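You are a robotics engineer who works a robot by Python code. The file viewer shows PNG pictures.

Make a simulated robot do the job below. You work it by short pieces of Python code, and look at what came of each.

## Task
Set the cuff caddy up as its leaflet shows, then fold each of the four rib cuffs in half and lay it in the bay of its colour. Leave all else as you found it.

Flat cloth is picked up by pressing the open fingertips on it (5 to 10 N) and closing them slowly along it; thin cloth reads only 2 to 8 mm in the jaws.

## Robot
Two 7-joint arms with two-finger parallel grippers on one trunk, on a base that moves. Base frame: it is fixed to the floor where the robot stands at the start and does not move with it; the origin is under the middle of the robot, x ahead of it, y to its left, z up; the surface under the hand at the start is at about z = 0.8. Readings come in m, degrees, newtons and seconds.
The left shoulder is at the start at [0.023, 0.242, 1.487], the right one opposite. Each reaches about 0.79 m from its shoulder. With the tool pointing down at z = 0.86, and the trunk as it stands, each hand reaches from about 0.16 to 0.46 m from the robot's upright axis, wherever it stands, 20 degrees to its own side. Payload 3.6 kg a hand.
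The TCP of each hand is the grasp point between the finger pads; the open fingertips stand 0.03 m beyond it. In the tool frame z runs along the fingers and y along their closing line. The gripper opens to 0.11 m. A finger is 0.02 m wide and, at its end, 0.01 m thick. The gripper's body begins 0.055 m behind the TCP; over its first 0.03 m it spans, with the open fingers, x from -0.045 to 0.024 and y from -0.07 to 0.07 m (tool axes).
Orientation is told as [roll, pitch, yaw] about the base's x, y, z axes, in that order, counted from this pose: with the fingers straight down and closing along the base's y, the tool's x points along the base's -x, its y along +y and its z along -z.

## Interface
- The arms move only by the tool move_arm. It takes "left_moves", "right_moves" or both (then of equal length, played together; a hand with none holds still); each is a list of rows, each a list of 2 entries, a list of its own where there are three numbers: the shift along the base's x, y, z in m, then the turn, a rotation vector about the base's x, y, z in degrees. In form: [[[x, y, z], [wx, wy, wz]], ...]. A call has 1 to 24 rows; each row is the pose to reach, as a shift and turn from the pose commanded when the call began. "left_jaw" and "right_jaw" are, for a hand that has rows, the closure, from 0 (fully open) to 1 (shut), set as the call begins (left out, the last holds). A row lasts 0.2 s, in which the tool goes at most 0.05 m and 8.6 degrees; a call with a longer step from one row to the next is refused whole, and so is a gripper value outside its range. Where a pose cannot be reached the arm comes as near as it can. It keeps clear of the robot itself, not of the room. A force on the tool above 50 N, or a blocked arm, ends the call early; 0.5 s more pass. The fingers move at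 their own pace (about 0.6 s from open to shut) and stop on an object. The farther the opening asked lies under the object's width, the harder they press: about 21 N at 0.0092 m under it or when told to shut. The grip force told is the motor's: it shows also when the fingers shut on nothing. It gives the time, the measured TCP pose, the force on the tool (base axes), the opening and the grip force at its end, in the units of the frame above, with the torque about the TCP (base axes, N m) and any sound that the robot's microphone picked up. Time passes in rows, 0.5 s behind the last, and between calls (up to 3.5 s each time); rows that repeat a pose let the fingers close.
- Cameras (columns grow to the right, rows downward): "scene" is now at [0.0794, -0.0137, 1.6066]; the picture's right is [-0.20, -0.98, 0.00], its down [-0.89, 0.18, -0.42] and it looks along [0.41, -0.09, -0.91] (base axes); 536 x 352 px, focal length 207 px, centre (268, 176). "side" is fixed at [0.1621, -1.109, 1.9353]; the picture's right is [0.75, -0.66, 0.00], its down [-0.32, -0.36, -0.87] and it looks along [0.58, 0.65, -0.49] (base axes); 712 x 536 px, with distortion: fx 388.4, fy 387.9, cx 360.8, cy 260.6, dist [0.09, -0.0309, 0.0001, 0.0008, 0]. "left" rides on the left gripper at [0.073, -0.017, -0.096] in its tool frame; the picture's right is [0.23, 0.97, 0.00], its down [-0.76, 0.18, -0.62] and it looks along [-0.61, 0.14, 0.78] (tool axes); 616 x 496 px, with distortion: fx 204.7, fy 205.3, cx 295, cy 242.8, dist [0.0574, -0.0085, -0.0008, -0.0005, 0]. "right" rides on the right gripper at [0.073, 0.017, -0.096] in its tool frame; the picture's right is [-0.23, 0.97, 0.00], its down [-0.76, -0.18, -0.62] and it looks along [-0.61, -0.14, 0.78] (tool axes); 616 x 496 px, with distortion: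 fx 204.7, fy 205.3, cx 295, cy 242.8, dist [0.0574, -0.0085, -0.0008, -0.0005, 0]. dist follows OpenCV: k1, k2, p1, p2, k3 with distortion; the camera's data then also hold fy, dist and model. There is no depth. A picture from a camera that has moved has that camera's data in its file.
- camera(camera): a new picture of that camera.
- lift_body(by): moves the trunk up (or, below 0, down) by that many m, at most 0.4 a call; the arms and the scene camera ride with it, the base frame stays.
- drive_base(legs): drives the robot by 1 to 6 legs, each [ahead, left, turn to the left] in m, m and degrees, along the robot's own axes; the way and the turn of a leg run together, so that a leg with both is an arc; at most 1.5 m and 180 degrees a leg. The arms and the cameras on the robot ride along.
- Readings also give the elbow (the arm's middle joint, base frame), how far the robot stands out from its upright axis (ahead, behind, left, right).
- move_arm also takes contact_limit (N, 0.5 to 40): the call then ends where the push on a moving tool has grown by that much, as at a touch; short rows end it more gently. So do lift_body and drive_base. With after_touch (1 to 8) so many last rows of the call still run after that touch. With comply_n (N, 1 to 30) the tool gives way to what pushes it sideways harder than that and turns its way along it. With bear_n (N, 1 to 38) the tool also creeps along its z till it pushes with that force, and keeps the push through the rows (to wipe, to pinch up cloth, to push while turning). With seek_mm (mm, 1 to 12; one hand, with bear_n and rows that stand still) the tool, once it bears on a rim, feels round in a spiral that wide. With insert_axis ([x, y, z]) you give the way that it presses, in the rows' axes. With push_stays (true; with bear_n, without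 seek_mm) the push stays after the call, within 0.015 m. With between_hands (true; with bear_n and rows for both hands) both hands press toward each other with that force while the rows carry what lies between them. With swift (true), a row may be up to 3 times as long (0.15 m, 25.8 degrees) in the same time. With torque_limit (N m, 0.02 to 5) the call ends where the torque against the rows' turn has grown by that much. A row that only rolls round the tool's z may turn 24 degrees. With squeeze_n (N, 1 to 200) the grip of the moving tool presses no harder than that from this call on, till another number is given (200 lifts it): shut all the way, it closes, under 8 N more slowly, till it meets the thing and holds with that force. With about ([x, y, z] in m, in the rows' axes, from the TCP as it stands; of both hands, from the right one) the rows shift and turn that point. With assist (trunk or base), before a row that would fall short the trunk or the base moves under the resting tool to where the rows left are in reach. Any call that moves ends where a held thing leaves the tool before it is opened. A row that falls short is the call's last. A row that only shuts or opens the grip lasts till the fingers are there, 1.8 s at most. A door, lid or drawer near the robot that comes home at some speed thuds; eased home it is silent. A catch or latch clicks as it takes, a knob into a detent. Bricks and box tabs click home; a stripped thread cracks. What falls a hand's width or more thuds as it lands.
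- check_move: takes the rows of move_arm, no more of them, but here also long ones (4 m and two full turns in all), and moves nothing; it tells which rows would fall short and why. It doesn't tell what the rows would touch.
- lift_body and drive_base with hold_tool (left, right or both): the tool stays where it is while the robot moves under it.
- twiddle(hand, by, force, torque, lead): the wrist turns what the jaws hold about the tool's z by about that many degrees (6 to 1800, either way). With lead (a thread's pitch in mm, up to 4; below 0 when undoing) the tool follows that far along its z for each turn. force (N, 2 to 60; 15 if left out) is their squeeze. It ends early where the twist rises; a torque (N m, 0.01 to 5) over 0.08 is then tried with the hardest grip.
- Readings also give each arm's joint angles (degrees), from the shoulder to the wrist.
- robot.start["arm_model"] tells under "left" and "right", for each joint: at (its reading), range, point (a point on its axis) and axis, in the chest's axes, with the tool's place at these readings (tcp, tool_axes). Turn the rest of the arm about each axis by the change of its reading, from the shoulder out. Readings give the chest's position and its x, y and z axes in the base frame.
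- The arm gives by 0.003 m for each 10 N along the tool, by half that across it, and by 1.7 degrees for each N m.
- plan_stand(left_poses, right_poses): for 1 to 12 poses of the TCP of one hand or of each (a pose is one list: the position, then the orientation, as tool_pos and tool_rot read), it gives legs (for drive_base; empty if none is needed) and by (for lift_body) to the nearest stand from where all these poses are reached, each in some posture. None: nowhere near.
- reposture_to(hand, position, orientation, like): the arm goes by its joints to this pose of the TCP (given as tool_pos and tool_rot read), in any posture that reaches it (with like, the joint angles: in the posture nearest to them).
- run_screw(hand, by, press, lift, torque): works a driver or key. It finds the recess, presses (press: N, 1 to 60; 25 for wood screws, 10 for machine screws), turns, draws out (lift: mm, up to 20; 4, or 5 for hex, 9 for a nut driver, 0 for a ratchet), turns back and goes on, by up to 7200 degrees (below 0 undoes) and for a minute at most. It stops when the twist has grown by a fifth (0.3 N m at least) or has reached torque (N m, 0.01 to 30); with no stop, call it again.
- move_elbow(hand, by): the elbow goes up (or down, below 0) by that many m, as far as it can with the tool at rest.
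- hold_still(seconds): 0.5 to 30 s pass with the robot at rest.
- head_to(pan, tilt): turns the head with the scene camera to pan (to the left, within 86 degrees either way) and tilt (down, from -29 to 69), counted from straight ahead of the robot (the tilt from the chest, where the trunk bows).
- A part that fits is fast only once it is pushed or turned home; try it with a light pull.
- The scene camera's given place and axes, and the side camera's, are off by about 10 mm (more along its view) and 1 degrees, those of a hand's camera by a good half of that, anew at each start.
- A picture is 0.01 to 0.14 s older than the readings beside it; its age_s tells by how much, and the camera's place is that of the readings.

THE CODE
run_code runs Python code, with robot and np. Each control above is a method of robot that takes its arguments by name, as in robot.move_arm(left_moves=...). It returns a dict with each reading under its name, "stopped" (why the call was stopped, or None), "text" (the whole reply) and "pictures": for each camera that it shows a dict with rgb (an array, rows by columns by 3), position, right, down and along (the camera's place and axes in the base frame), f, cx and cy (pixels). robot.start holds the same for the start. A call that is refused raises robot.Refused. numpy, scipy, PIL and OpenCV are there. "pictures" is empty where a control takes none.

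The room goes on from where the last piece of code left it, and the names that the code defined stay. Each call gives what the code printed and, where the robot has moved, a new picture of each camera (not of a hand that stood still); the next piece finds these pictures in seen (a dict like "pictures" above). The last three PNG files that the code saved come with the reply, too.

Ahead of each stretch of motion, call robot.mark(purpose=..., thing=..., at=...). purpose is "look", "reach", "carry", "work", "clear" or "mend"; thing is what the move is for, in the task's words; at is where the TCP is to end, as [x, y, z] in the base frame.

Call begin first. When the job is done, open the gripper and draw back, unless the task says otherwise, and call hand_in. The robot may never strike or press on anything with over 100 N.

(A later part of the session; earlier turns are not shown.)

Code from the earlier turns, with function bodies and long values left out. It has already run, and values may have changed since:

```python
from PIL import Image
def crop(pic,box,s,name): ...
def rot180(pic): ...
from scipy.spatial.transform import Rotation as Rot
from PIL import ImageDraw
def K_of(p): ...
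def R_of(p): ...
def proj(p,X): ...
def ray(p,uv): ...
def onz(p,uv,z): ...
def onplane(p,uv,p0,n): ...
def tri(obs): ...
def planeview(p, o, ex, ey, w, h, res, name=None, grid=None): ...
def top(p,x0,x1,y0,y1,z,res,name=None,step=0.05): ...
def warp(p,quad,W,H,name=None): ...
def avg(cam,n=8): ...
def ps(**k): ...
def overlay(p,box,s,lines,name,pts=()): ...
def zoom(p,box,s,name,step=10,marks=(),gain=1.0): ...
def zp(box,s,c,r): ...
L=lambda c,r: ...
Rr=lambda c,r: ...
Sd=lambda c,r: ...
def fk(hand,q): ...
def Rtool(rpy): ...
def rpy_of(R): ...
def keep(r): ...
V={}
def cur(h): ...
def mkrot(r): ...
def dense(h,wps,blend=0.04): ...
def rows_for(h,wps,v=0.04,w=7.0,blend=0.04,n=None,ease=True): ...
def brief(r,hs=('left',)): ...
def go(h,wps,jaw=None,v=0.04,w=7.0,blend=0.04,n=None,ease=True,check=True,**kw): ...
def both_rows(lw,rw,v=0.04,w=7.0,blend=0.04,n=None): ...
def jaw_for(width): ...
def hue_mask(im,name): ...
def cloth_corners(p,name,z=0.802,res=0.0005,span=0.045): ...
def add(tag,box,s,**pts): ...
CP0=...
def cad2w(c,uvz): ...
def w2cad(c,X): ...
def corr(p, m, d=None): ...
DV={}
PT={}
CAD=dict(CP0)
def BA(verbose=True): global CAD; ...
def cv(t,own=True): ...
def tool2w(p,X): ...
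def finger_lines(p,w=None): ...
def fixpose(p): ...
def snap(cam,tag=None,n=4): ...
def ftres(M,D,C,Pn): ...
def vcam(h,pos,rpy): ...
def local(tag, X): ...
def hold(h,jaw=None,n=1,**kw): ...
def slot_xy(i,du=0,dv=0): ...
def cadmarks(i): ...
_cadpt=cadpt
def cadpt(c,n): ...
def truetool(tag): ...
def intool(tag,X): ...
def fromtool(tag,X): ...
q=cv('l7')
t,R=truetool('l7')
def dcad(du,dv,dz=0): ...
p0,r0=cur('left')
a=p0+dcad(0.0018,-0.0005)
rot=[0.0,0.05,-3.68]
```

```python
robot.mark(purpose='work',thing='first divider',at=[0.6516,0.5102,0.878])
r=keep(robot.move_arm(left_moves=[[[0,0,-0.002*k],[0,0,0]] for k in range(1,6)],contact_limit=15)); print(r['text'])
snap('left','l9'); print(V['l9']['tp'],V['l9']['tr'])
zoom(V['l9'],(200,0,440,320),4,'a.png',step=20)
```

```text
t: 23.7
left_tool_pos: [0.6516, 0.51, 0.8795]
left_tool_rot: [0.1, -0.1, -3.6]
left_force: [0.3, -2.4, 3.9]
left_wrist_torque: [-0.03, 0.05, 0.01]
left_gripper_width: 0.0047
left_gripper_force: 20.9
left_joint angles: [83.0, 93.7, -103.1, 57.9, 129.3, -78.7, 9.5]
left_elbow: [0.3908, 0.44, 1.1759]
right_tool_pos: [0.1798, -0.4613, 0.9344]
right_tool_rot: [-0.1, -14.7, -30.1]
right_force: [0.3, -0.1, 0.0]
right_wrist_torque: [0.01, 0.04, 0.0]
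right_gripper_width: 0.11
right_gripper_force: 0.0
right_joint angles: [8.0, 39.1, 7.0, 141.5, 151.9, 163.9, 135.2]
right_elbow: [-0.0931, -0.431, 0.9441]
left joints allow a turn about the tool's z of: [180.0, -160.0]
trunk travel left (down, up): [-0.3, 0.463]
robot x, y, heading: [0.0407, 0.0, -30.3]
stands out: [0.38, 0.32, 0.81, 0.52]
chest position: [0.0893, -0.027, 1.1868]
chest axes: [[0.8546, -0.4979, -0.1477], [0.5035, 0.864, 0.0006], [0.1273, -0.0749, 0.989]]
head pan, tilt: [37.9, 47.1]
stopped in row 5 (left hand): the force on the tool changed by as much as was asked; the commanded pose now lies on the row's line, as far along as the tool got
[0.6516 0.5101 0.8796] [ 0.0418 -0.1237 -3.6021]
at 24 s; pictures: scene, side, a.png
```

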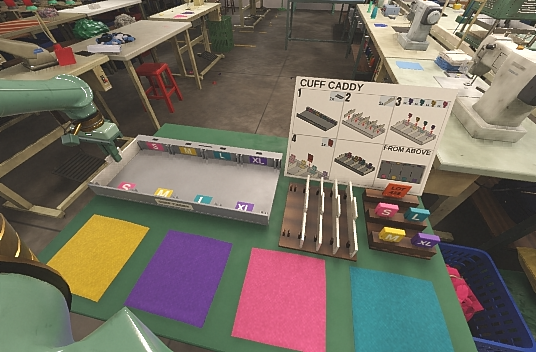

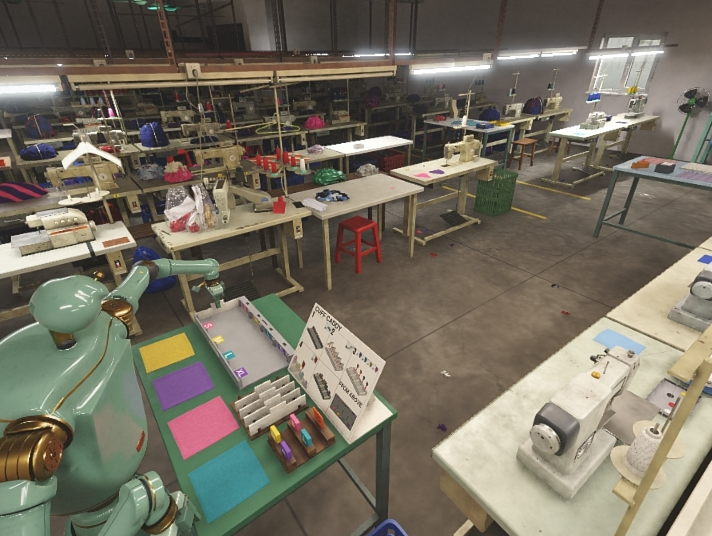

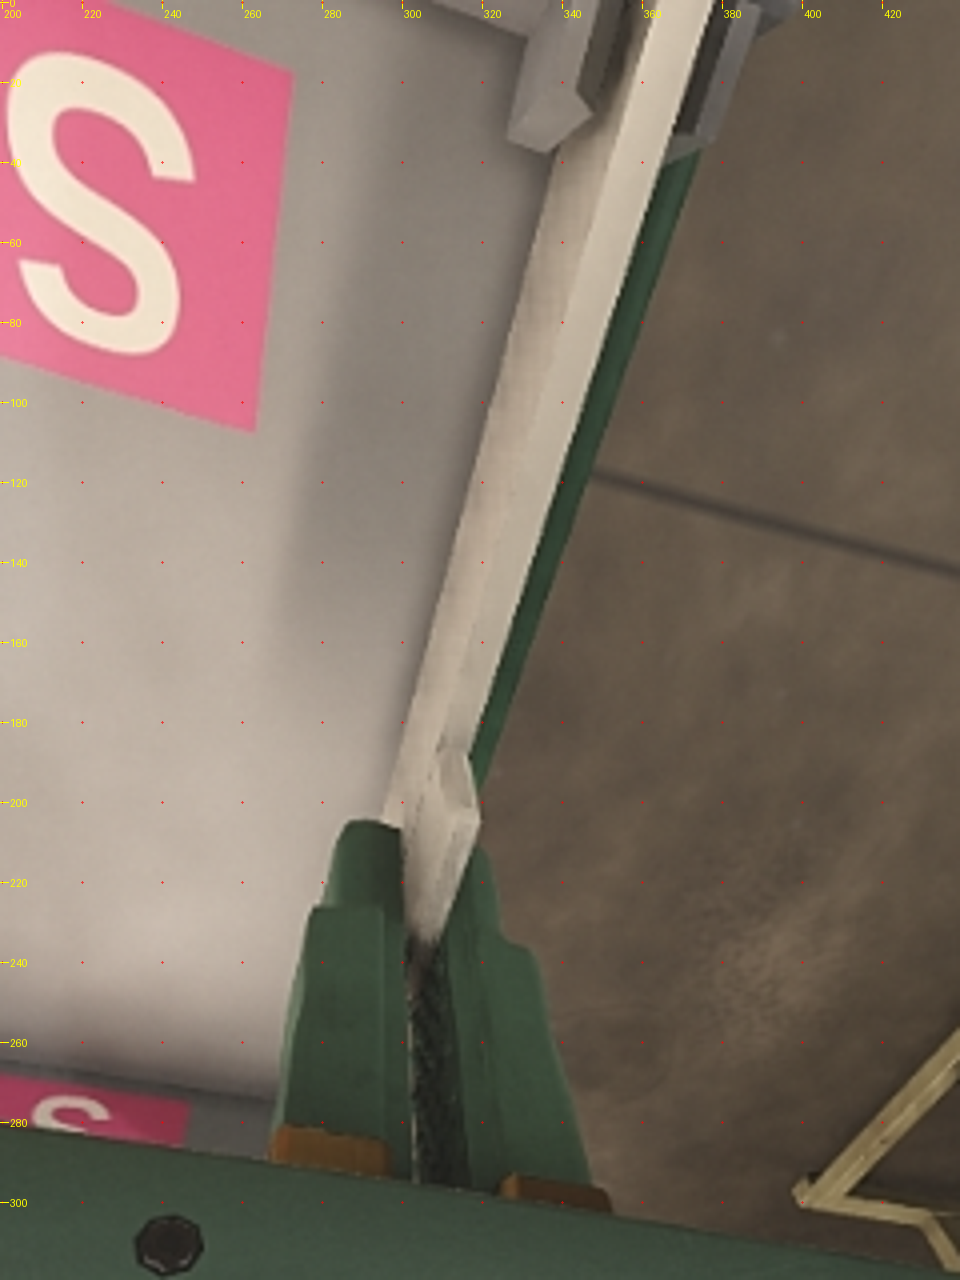

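```python
robot.mark(purpose='work',thing='first divider',at=[0.6516,0.5102,0.882])
r=keep(robot.move_arm(left_moves=[[[0,0,z],[0,0,0]] for z in (0.001,0.002,0.003,0.003,0.003)])); brief(r)
snap('left','l10'); print(V['l10']['tp'],V['l10']['tr'])
zoom(V['l10'],(200,0,440,320),4,'a.png',step=20)
```

```text
left pos [0.652, 0.5099, 0.8814] rot [0.0, -0.1, -3.6] F [-0.5, -2.0, -0.6] T [-0.12, 0.0, 0.03] w 0.0047 gf 21.3 q [83.2, 93.9, -102.7, 58.2, 129.0, -79.2, 9.9] elb [0.3901, 0.441, 1.176]
t 24.8 stopped None chest [0.0898, -0.0265, 1.1869] ['left_mean force: [-0.49, -2.02, -0.73]', 'right_mean force: [0.29, -0.02, 0.0]', "left joints allow a turn about the tool's z of: [180.0, -160.0]"]
[0.652  0.5101 0.8811] [-0.0192 -0.1168 -3.638 ]
at 25 s; pictures: scene, side, a.png
```

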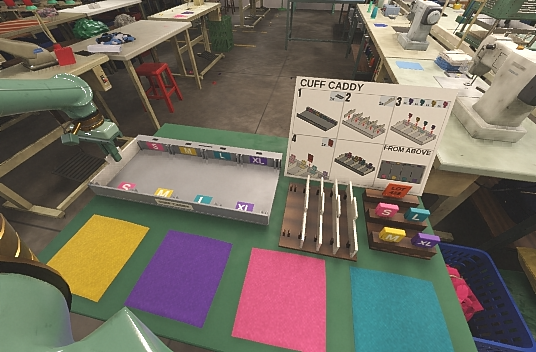

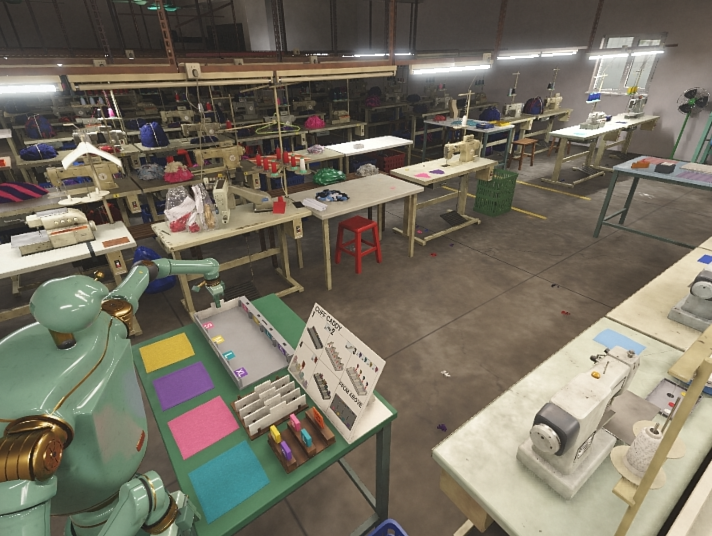

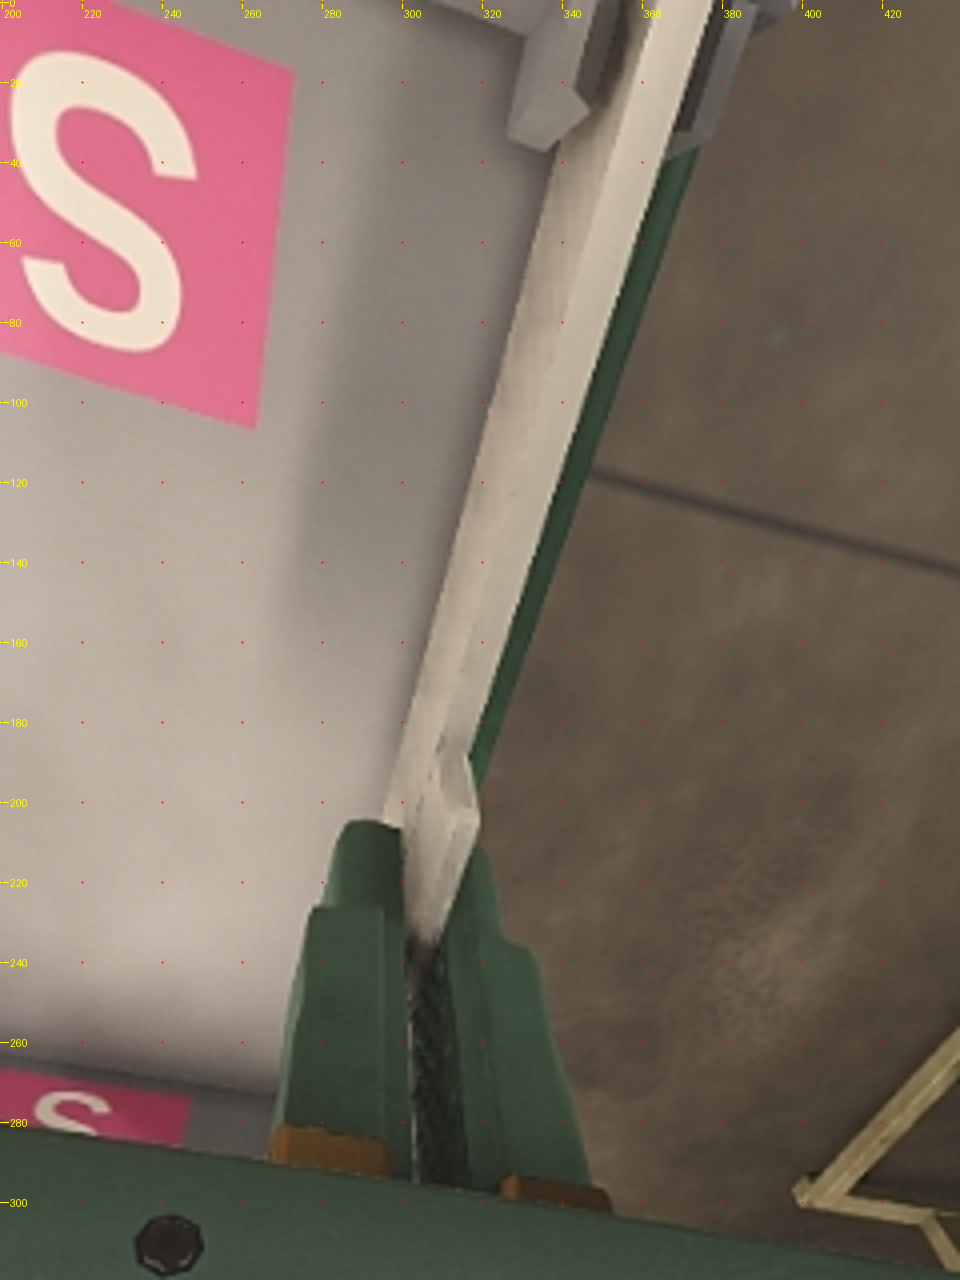

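```python
def divplane(i,side):
    a,b=PT['dn%d'%i],PT['df%d'%i]; e=(b-a); e[2]=0; e/=np.linalg.norm(e); n=np.array([-e[1],e[0],0]); return a+side*0.003*n,e,n
def divview(tag,i,side,name,o=None):
    a,e,n=divplane(i,side); o=a-e*0.015; o[2]=0.89
    im=planeview(cv(tag),o,e,[0,0,-1],0.24,0.095,0.00018); I=Image.fromarray(im); D=ImageDraw.Draw(I,'RGBA')
    for z in np.arange(0.80,0.89,0.005):
        r=(0.89-z)/0.00018; D.line([(0,r),(I.width,r)],fill=(255,0,0,60)); D.text((2,r-10),'%.3f'%z,fill='yellow')
    return I
def vstack(ims,name):
    W=max(i.width for i in ims); H=sum(i.height for i in ims); o=Image.new('RGB',(W,H)); y=0
    for i in ims: o.paste(i,(0,y)); y+=i.height
    o.save(name)
vstack([divview('l3',4,1,0),divview('l4',3,1,0)],'a.png')
vstack([divview('left0',4,1,0),divview('r1',0,-1,0)],'b.png')
```

```text
at 25 s; pictures: a.png, b.png
```

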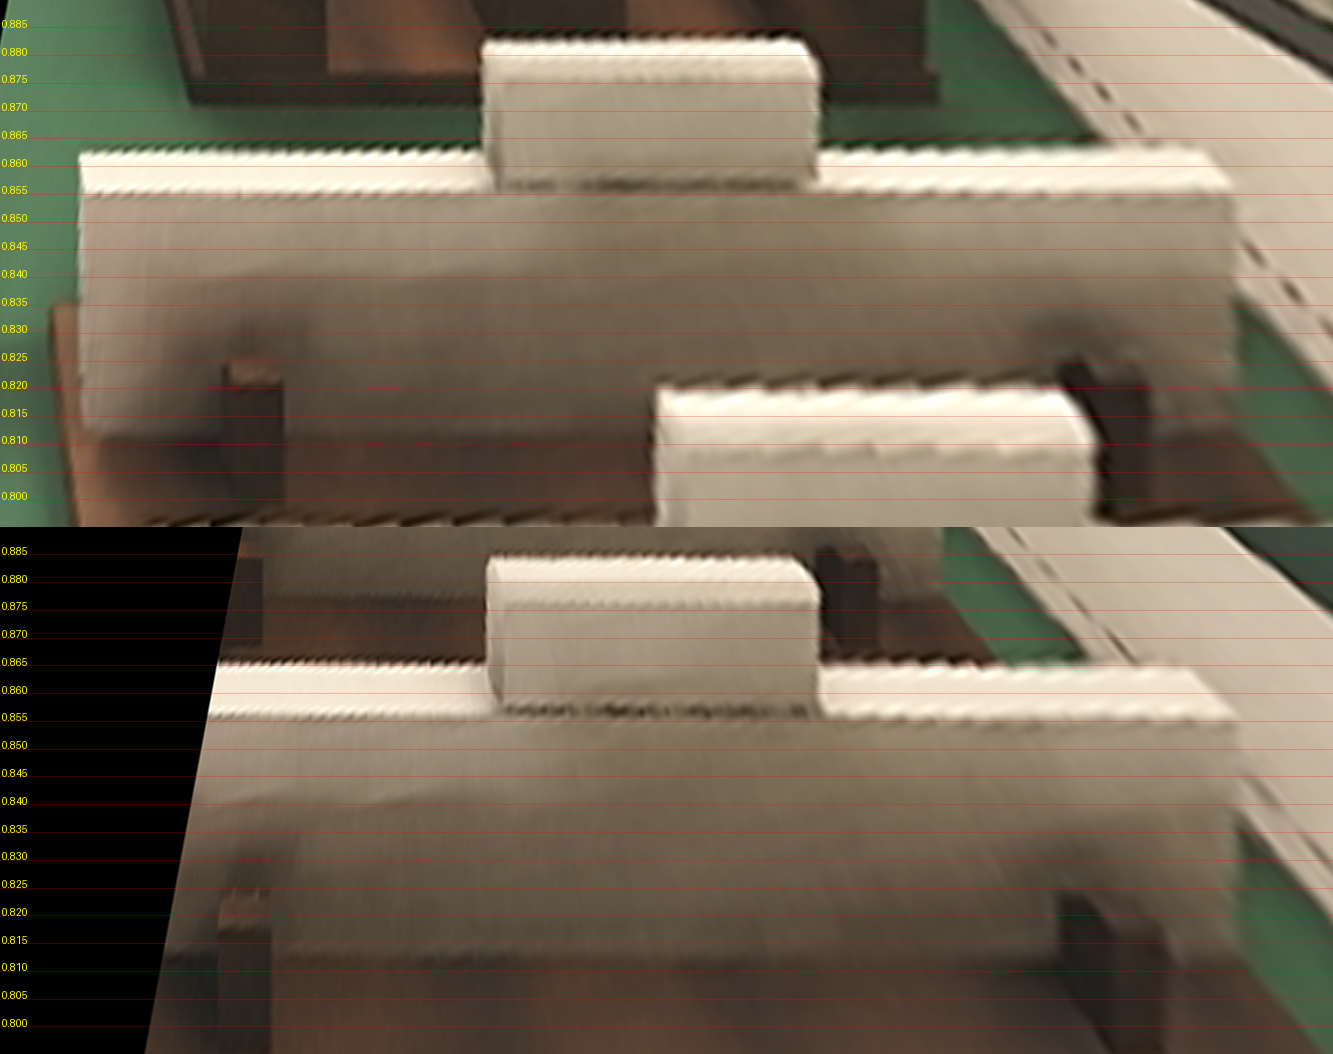

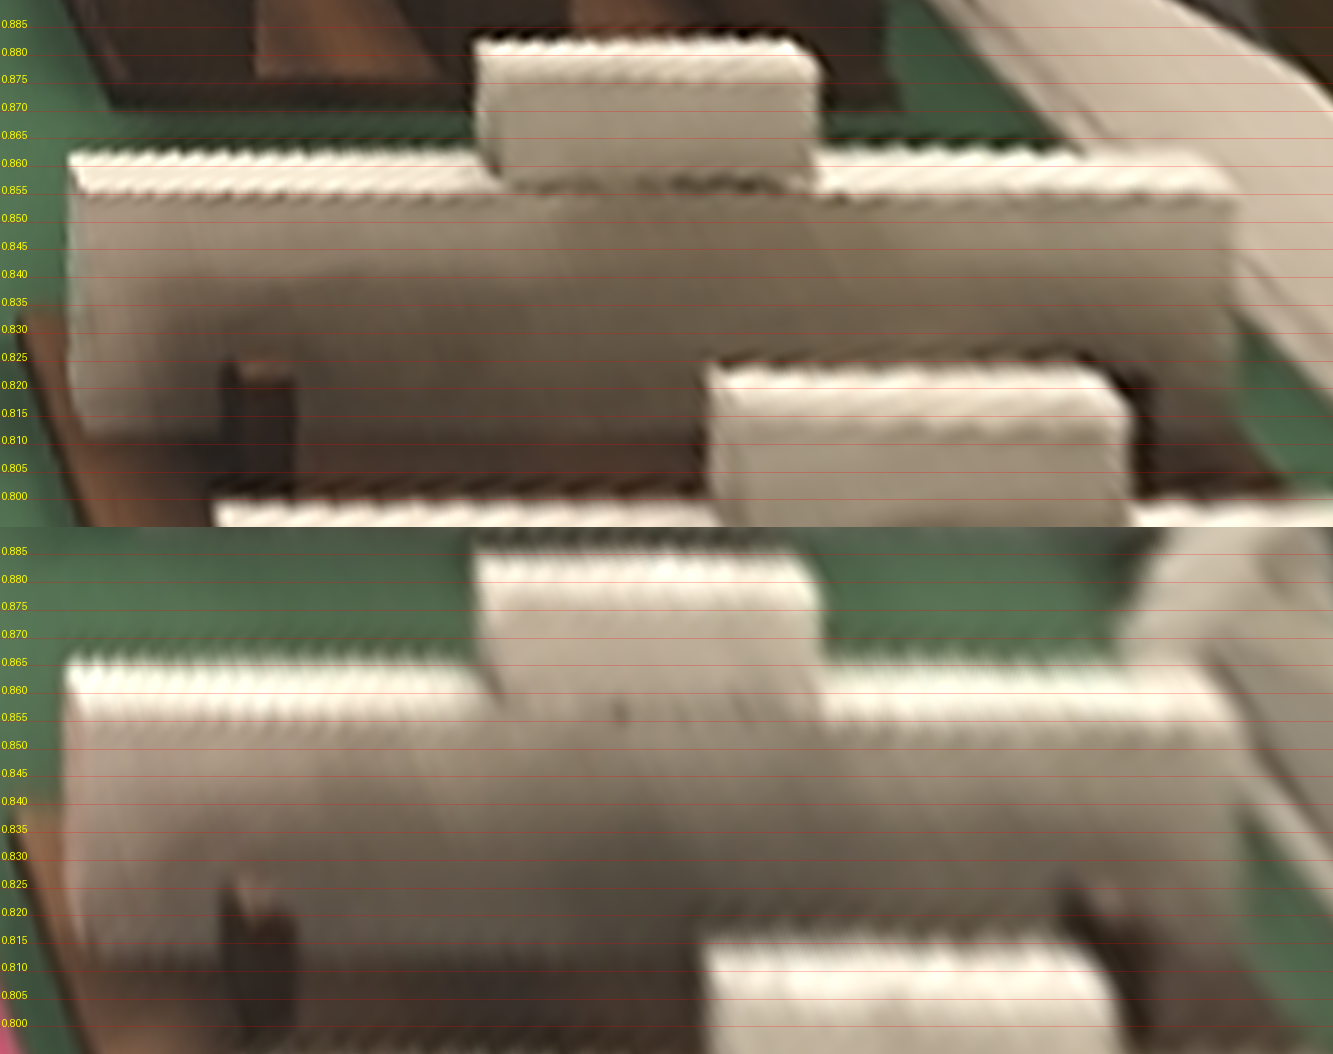

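```python
zoom(V['l9'],(0,0,300,120),4.5,'a.png')
zoom(V['l9'],(0,220,290,320),4.8,'b.png',gain=1.3)
zoom(V['l6'],(370,130,616,260),5.5,'c.png')
```

```text
at 25 s; pictures: a.png, b.png, c.png
```

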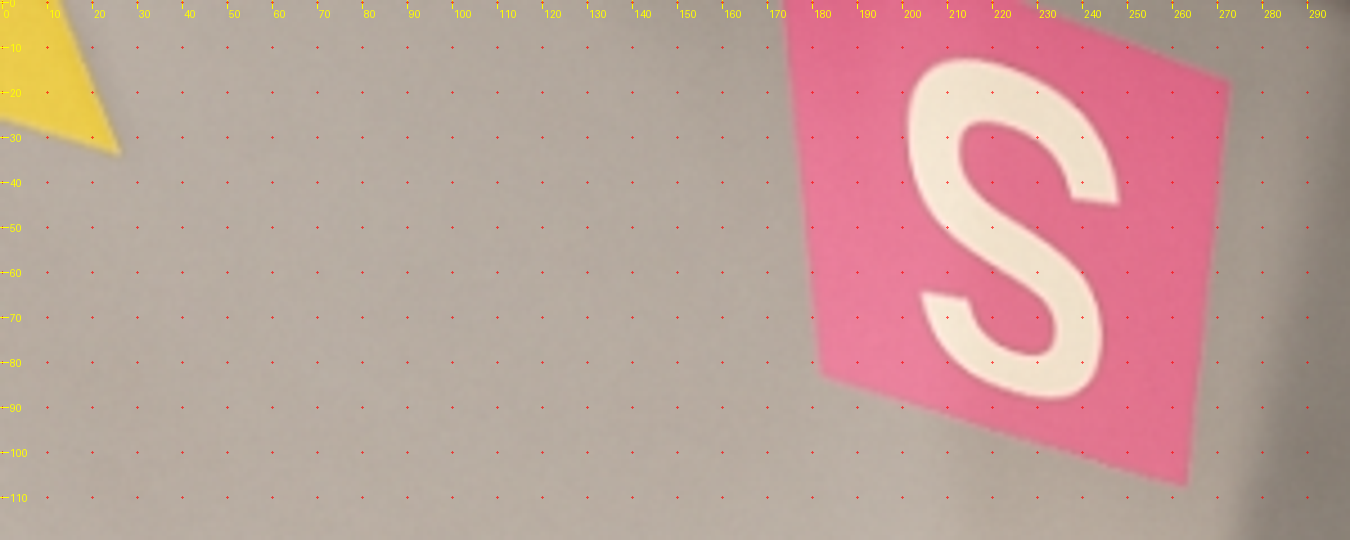

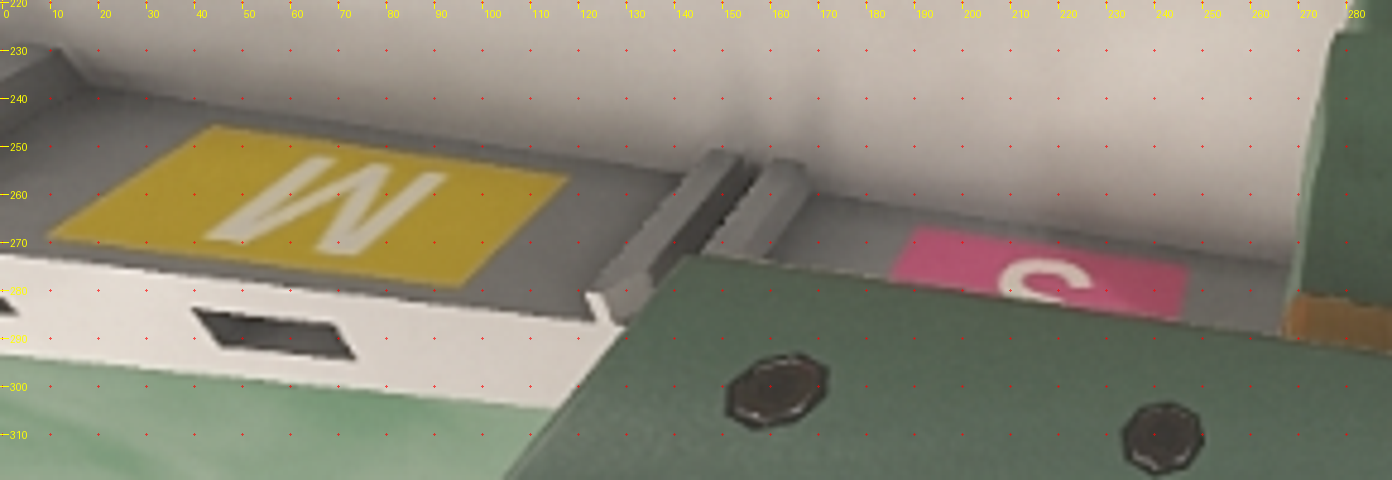

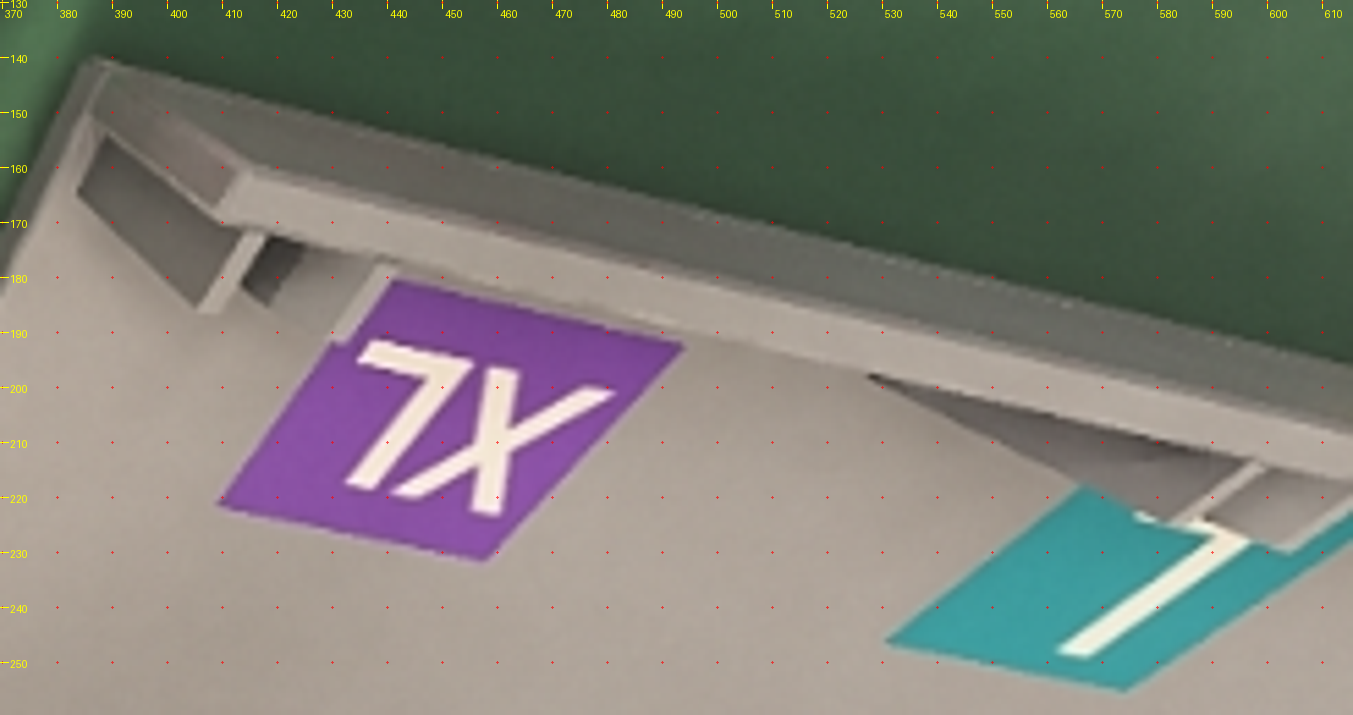

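```python
add('l9',(0,0),4.5,fl2L=(122,155),fl3R=(821,375),fl3L=(1187,488),fn3L=(1231,81))
add('l9',(0,220),4.8,wl2BR=(213,125),wl2BL=(570,177),wl2TR=(45,236),wl2TL=(461,288),wl3BR=(915,226),wl3BL=(1190,267),sk2=(274,334),rB3a=(600,307))
add('l6',(370,130),5.5,fl0R=(215,504),fl0L=(487,562),fn0L=(686,345),fl1R=(883,640),fl1L=(1126,692),rF0a=(234,272),rF1a=(1222,492),fwTR=(243,169))
BA()
for t in ('l6','l9'): print(t,truetool(t)[0],w2cad(CAD,truetool(t)[0]),rpy_of(truetool(t)[1]))
print(PT['dn0'],PT['df0'])
```

```text
left [-4.1 -4.4 -2.9] [-0.08 -0.4   0.1 ]
right [ 0.1 -2.   8.9] [ 0.11 -0.04  0.13]
scene [18.6 -3.7 36.8] [ 0.25  0.2  -0.06]
side [ -6.9   3.1 -10.9] [-0.58  0.34 -0.28]
left0 rms 0.30 [-1.1 -0.2 -1.3] [ 0.16 -0.3  -0.55] {}
l1 rms 0.15 [ 0.4 -0.1 -0.1] [0.03 0.   0.07] {}
l2 rms 0.18 [ 0.9 -0.5 -0. ] [-0.09  0.05  0.13] {}
l3 rms 0.25 [-0.1 -0.3 -0.8] [-0.11  0.07  0.07] {}
right0 rms 0.21 [ 1.5 -0.9  1.1] [ 0.29 -0.07 -0.11] {}
r1 rms 0.22 [-0.4 -0.   2.6] [-0.14  0.07 -0.12] {}
r2 rms 0.06 [ 0.4 -1.6  2.1] [ 0.04 -0.04 -0.1 ] {}
scene0 rms 0.13 [ 0.  -0.1  0.1] [ 0.   -0.01  0.02] {}
s1 rms 0.16 [-0.   0.2  0.7] [ 0.01 -0.01  0.01] {}
s2 rms 0.22 [-0.   0.7 -0.4] [ 0.   -0.08 -0.02] {}
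s3 rms 0.40 [ 0.7 -0.9 -0.5] [-0.04  0.1  -0.02] {'fwTL': [-1.2, 0.4]}
d2 rms 0.11 [-0.  0.  0.] [0. 0. 0.] {}
d3 rms 0.13 [ 0. -0. -0.] [-0. -0. -0.] {}
l4 rms 0.26 [ 0.1  0.3 -0.8] [-0.    0.14 -0.01] {}
l6 rms 0.25 [ 0.   0.6 -0.9] [ 0.05  0.04 -0.06] {}
l7 rms 0.21 [-0.4  0.   1.4] [ 0.02 -0.1   0.05] {}
l9 rms 0.24 [-0.3  0.7  1.8] [-0.02 -0.   -0.02] {}
{'ox': 0.5088, 'oy': 0.0106, 'yaw': -3.7176, 'zt': 0.852, 'zf': 0.8137, 'p': 0.1269, 'e': 0.0128, 'tw': 0.0048, 'ub': 0.2147, 'Wr': 0.0292, 'hg': 0.0078, 'rl': 0.0092, 'zr': 0.8532, 'lw': 0.025, 'ul': 0.0549, 'lw2': 0.0299, 'zwb': 0.8193, 'zwt': 0.8491, 'us': 0.2293, 'sl': 0.0255, 'zt2': 0.8534, 'zc': 0.8031, 'un': 0.015}
l6 [ 0.5599 -0.0568  0.8772] [ 0.0553 -0.064   0.8772] [-0.0245  0.0121 -3.6724]
l9 [0.6513 0.5108 0.8814] [0.1097 0.5084 0.8814] [ 0.025  -0.1263 -3.6262]
[ 0.4565 -0.0509  0.8552] [ 0.6643 -0.0637  0.8556]
at 25 s; pictures: none, as the robot has not moved
```

```python
robot.mark(purpose='work',thing='first divider',at=[0.6516,0.5096,0.877])
r=keep(robot.move_arm(left_moves=[[[0,-0.0006,-0.001],[0,0,0]]]*5,bear_n=25)); print(r['text'])
snap('left','l11'); print(V['l11']['tp'],V['l11']['tr'])
ims=[zoom(V[t],(280,170,340,250),6,'a.png',step=10) for t in ('l6','l7','l9','l11')]
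Image.fromarray(np.hstack([np.array(i) for i in ims])).save('a.png')
```

```text
t: 26.0
left_tool_pos: [0.6511, 0.5095, 0.8792]
left_tool_rot: [0.4, -0.4, -3.5]
left_force: [1.2, -0.4, 24.5]
left_mean force: [1.54, -0.46, 21.78]
left_wrist_torque: [0.04, 0.03, 0.0]
left_gripper_width: 0.0047
left_gripper_force: 20.9
left_joint angles: [82.5, 93.4, -103.2, 57.7, 129.2, -77.8, 9.3]
left_elbow: [0.3921, 0.4392, 1.175]
right_tool_pos: [0.1785, -0.4624, 0.9336]
right_tool_rot: [0.0, -14.8, -30.2]
right_force: [0.5, 0.1, 0.4]
right_mean force: [0.49, 0.05, 0.38]
right_wrist_torque: [0.0, 0.08, -0.01]
right_gripper_width: 0.11
right_gripper_force: 0.0
right_joint angles: [7.9, 39.0, 7.0, 141.5, 151.8, 163.7, 135.2]
right_elbow: [-0.0931, -0.431, 0.9441]
left joints allow a turn about the tool's z of: [180.0, -160.0]
trunk travel left (down, up): [-0.3, 0.463]
robot x, y, heading: [0.0407, 0.0, -30.3]
stands out: [0.38, 0.32, 0.81, 0.52]
chest position: [0.0875, -0.0282, 1.1871]
chest axes: [[0.8549, -0.4977, -0.1466], [0.5034, 0.864, 0.0024], [0.1254, -0.0759, 0.9892]]
head pan, tilt: [37.9, 47.1]
[0.6511 0.5097 0.8792] [ 0.3178 -0.4464 -3.5359]
at 26 s; pictures: scene, side, a.png
```

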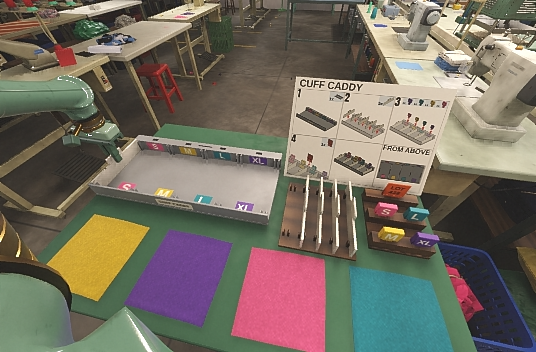

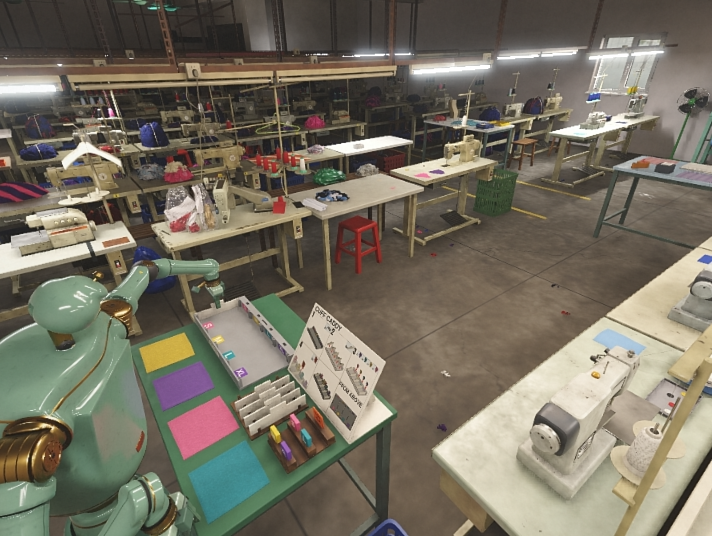

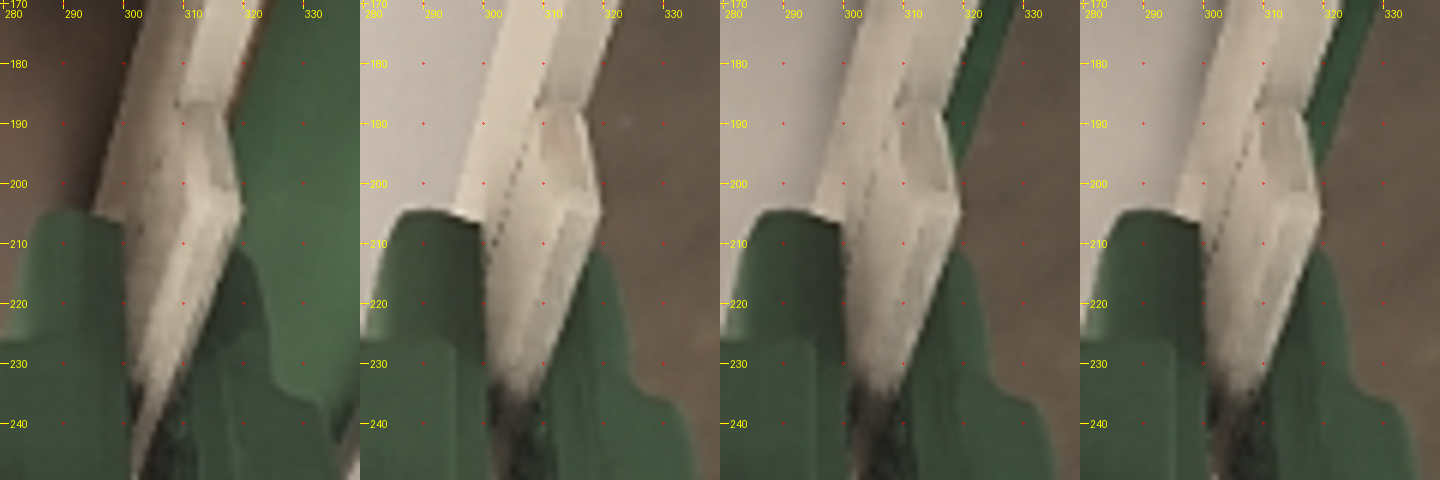

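```python
robot.mark(purpose='work',thing='first divider',at=[0.6516,0.5096,0.882])
r=keep(robot.move_arm(left_moves=[[[0,0,z],[0,0,0]] for z in (0.001,0.002,0.003,0.003,0.003)])); brief(r)
snap('left','l12'); print(V['l12']['tp'],V['l12']['tr'])
```

```text
left pos [0.6511, 0.5097, 0.8792] rot [0.3, -0.4, -3.5] F [0.1, -0.7, 14.7] T [-0.03, -0.04, 0.02] w 0.0047 gf 21.0 q [82.5, 93.7, -102.9, 58.1, 129.0, -77.9, 9.5] elb [0.391, 0.44, 1.1759]
t 27.1 stopped None chest [0.0884, -0.0275, 1.187] ['left_mean force: [0.02, -0.86, 15.5]', 'right_mean force: [0.48, 0.09, 0.39]', "left joints allow a turn about the tool's z of: [180.0, -160.0]"]
[0.651  0.5098 0.879 ] [ 0.2096 -0.456  -3.5468]
at 27 s; pictures: scene, side
```

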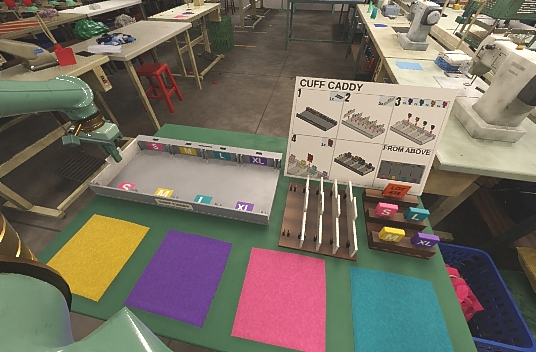

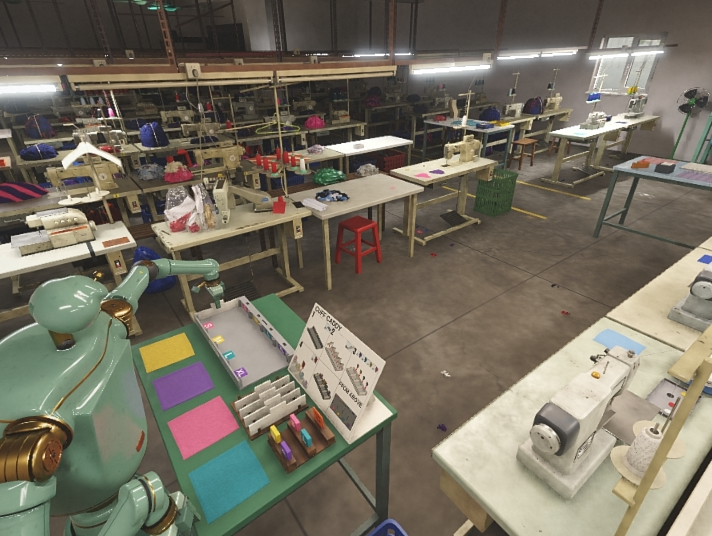

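```python
r=keep(robot.move_arm(left_moves=[[[0,0,z],[0,0,0]] for z in (0.003,0.005,0.006,0.006,0.006)])); brief(r)
snap('left','l13'); print(V['l13']['tp'],V['l13']['tr'])
```

```text
left pos [0.6512, 0.5098, 0.8793] rot [0.2, -0.4, -3.5] F [-0.8, -0.9, 2.9] T [-0.05, -0.15, 0.04] w 0.0047 gf 20.8 q [82.5, 94.0, -102.6, 58.6, 128.8, -78.1, 9.8] elb [0.39, 0.4409, 1.1758]
t 28.2 stopped None chest [0.0893, -0.0266, 1.187] ['left_mean force: [-0.79, -0.93, 2.7]', 'right_mean force: [0.49, 0.09, 0.42]', "left joints allow a turn about the tool's z of: [180.0, -160.0]"]
[0.6512 0.5099 0.8791] [ 0.1486 -0.445  -3.5718]
at 28 s; pictures: scene, side
```

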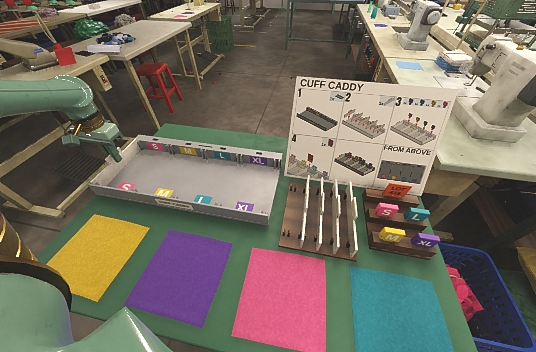

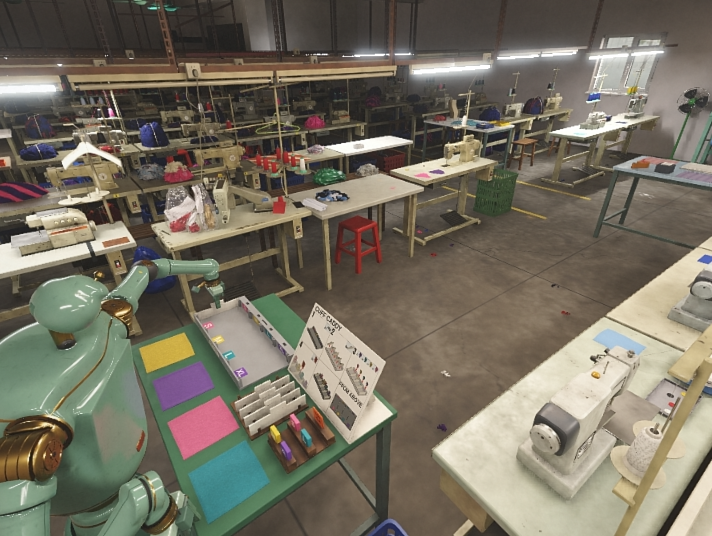

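```python
r=keep(robot.move_arm(left_moves=[[[0,0,z],[0,0,0]] for z in (0.002,0.0033,0.0033,0.0033)])); brief(r)
snap('left','l14'); print(V['l14']['tp'],V['l14']['tr'])
```

```text
left pos [0.6521, 0.5097, 0.8813] rot [0.2, -0.1, -3.6] F [0.0, -0.6, -0.4] T [-0.01, 0.02, 0.04] w 0.0047 gf 21.0 q [82.7, 93.9, -102.2, 58.4, 128.7, -79.1, 10.2] elb [0.39, 0.4409, 1.1758]
t 29.1 stopped None chest [0.0898, -0.0263, 1.187] ['left_mean force: [0.04, -0.69, -0.29]', 'right_mean force: [0.49, 0.09, 0.37]', "left joints allow a turn about the tool's z of: [180.0, -160.0]"]
[0.6519 0.5099 0.8813] [ 0.1393 -0.0947 -3.6103]
at 29 s; pictures: scene, side
```

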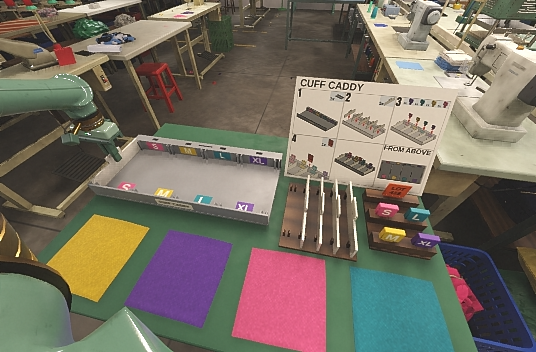

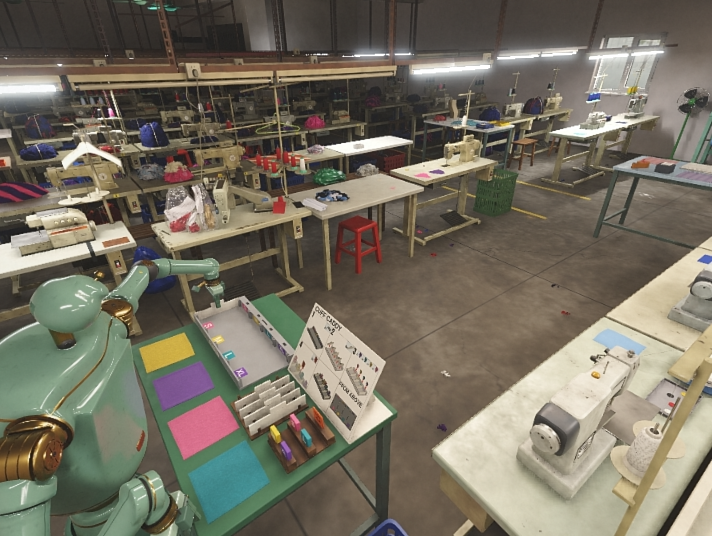

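```python
def go2(h,wps,jaw=None,pre=1,v=0.045,w=7.0,blend=0.03,check=True,**kw):
    rows=[[[0,0,0],[0,0,0]]]*pre+rows_for(h,wps,v,w,blend)
    assert len(rows)<=24,len(rows)
    if check:
        t=robot.check_move(**{h+'_moves':rows})['text']
        if 'every row is in reach' not in t: raise Exception(t)
    a={h+'_moves':rows}
    if jaw is not None: a[h+'_jaw']=jaw
    r=keep(robot.move_arm(**a,**kw)); brief(r,(h,)); return r
robot.mark(purpose='carry',thing='first divider',at=[0.652,0.51,0.879])
r=keep(robot.move_arm(left_moves=[[[0,0,-0.004],[0,0,0]]])); brief(r)
def divc(i): return (PT['dn%d'%i]+PT['df%d'%i])/2
c=divc(1); p0,_=cur('left')
robot.mark(purpose='reach',thing='second divider',at=[c[0],c[1],0.877])
go2('left',[([p0[0],p0[1],0.945],None),([0.60,0.15,0.95],None),([c[0],c[1]-0.0006,0.93],[0,0,-3.62])],jaw=jaw_for(0.028),blend=0.025)
snap('left','l15'); snap('scene','s15'); print(V['l15']['tp'],V['l15']['tr'])
p=cv('l15',False)
overlay(p,(100,0,440,320),4,[(l,'red') for l in finger_lines(p)],'a.png',[(PT[n],n) for n in PT if n[0] in 'dh' and n[-1]!='0'])
crop(V['s15'],(80,120,200,210),10,'b.png')
```

```text
left pos [0.6517, 0.5094, 0.8792] rot [0.2, -0.4, -3.6] F [0.9, 0.0, 2.5] T [0.04, -0.01, 0.02] w 0.0047 gf 21.0 q [82.4, 93.9, -102.5, 58.7, 128.7, -78.1, 9.9] elb [0.39, 0.4409, 1.1758]
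t 29.6 stopped None chest [0.0893, -0.0265, 1.1871] ["left joints allow a turn about the tool's z of: [180.0, -160.0]"]
left pos [0.5577, -0.0992, 0.928] rot [0.2, 0.6, -3.5] F [0.0, -0.2, -0.1] T [0.02, 0.01, -0.01] w 0.0276 gf 0.0 q [89.7, 38.1, -90.1, 99.1, 115.4, -103.7, 120.5] elb [0.538, 0.1881, 1.1439]
t 33.9 stopped None chest [0.0896, -0.0266, 1.1872] ["left joints allow a turn about the tool's z of: [320.0, -80.0]"]
[ 0.5577 -0.099   0.9278] [ 0.1458  0.6121 -3.5193]
at 34 s; pictures: scene, left, side, a.png, b.png
```

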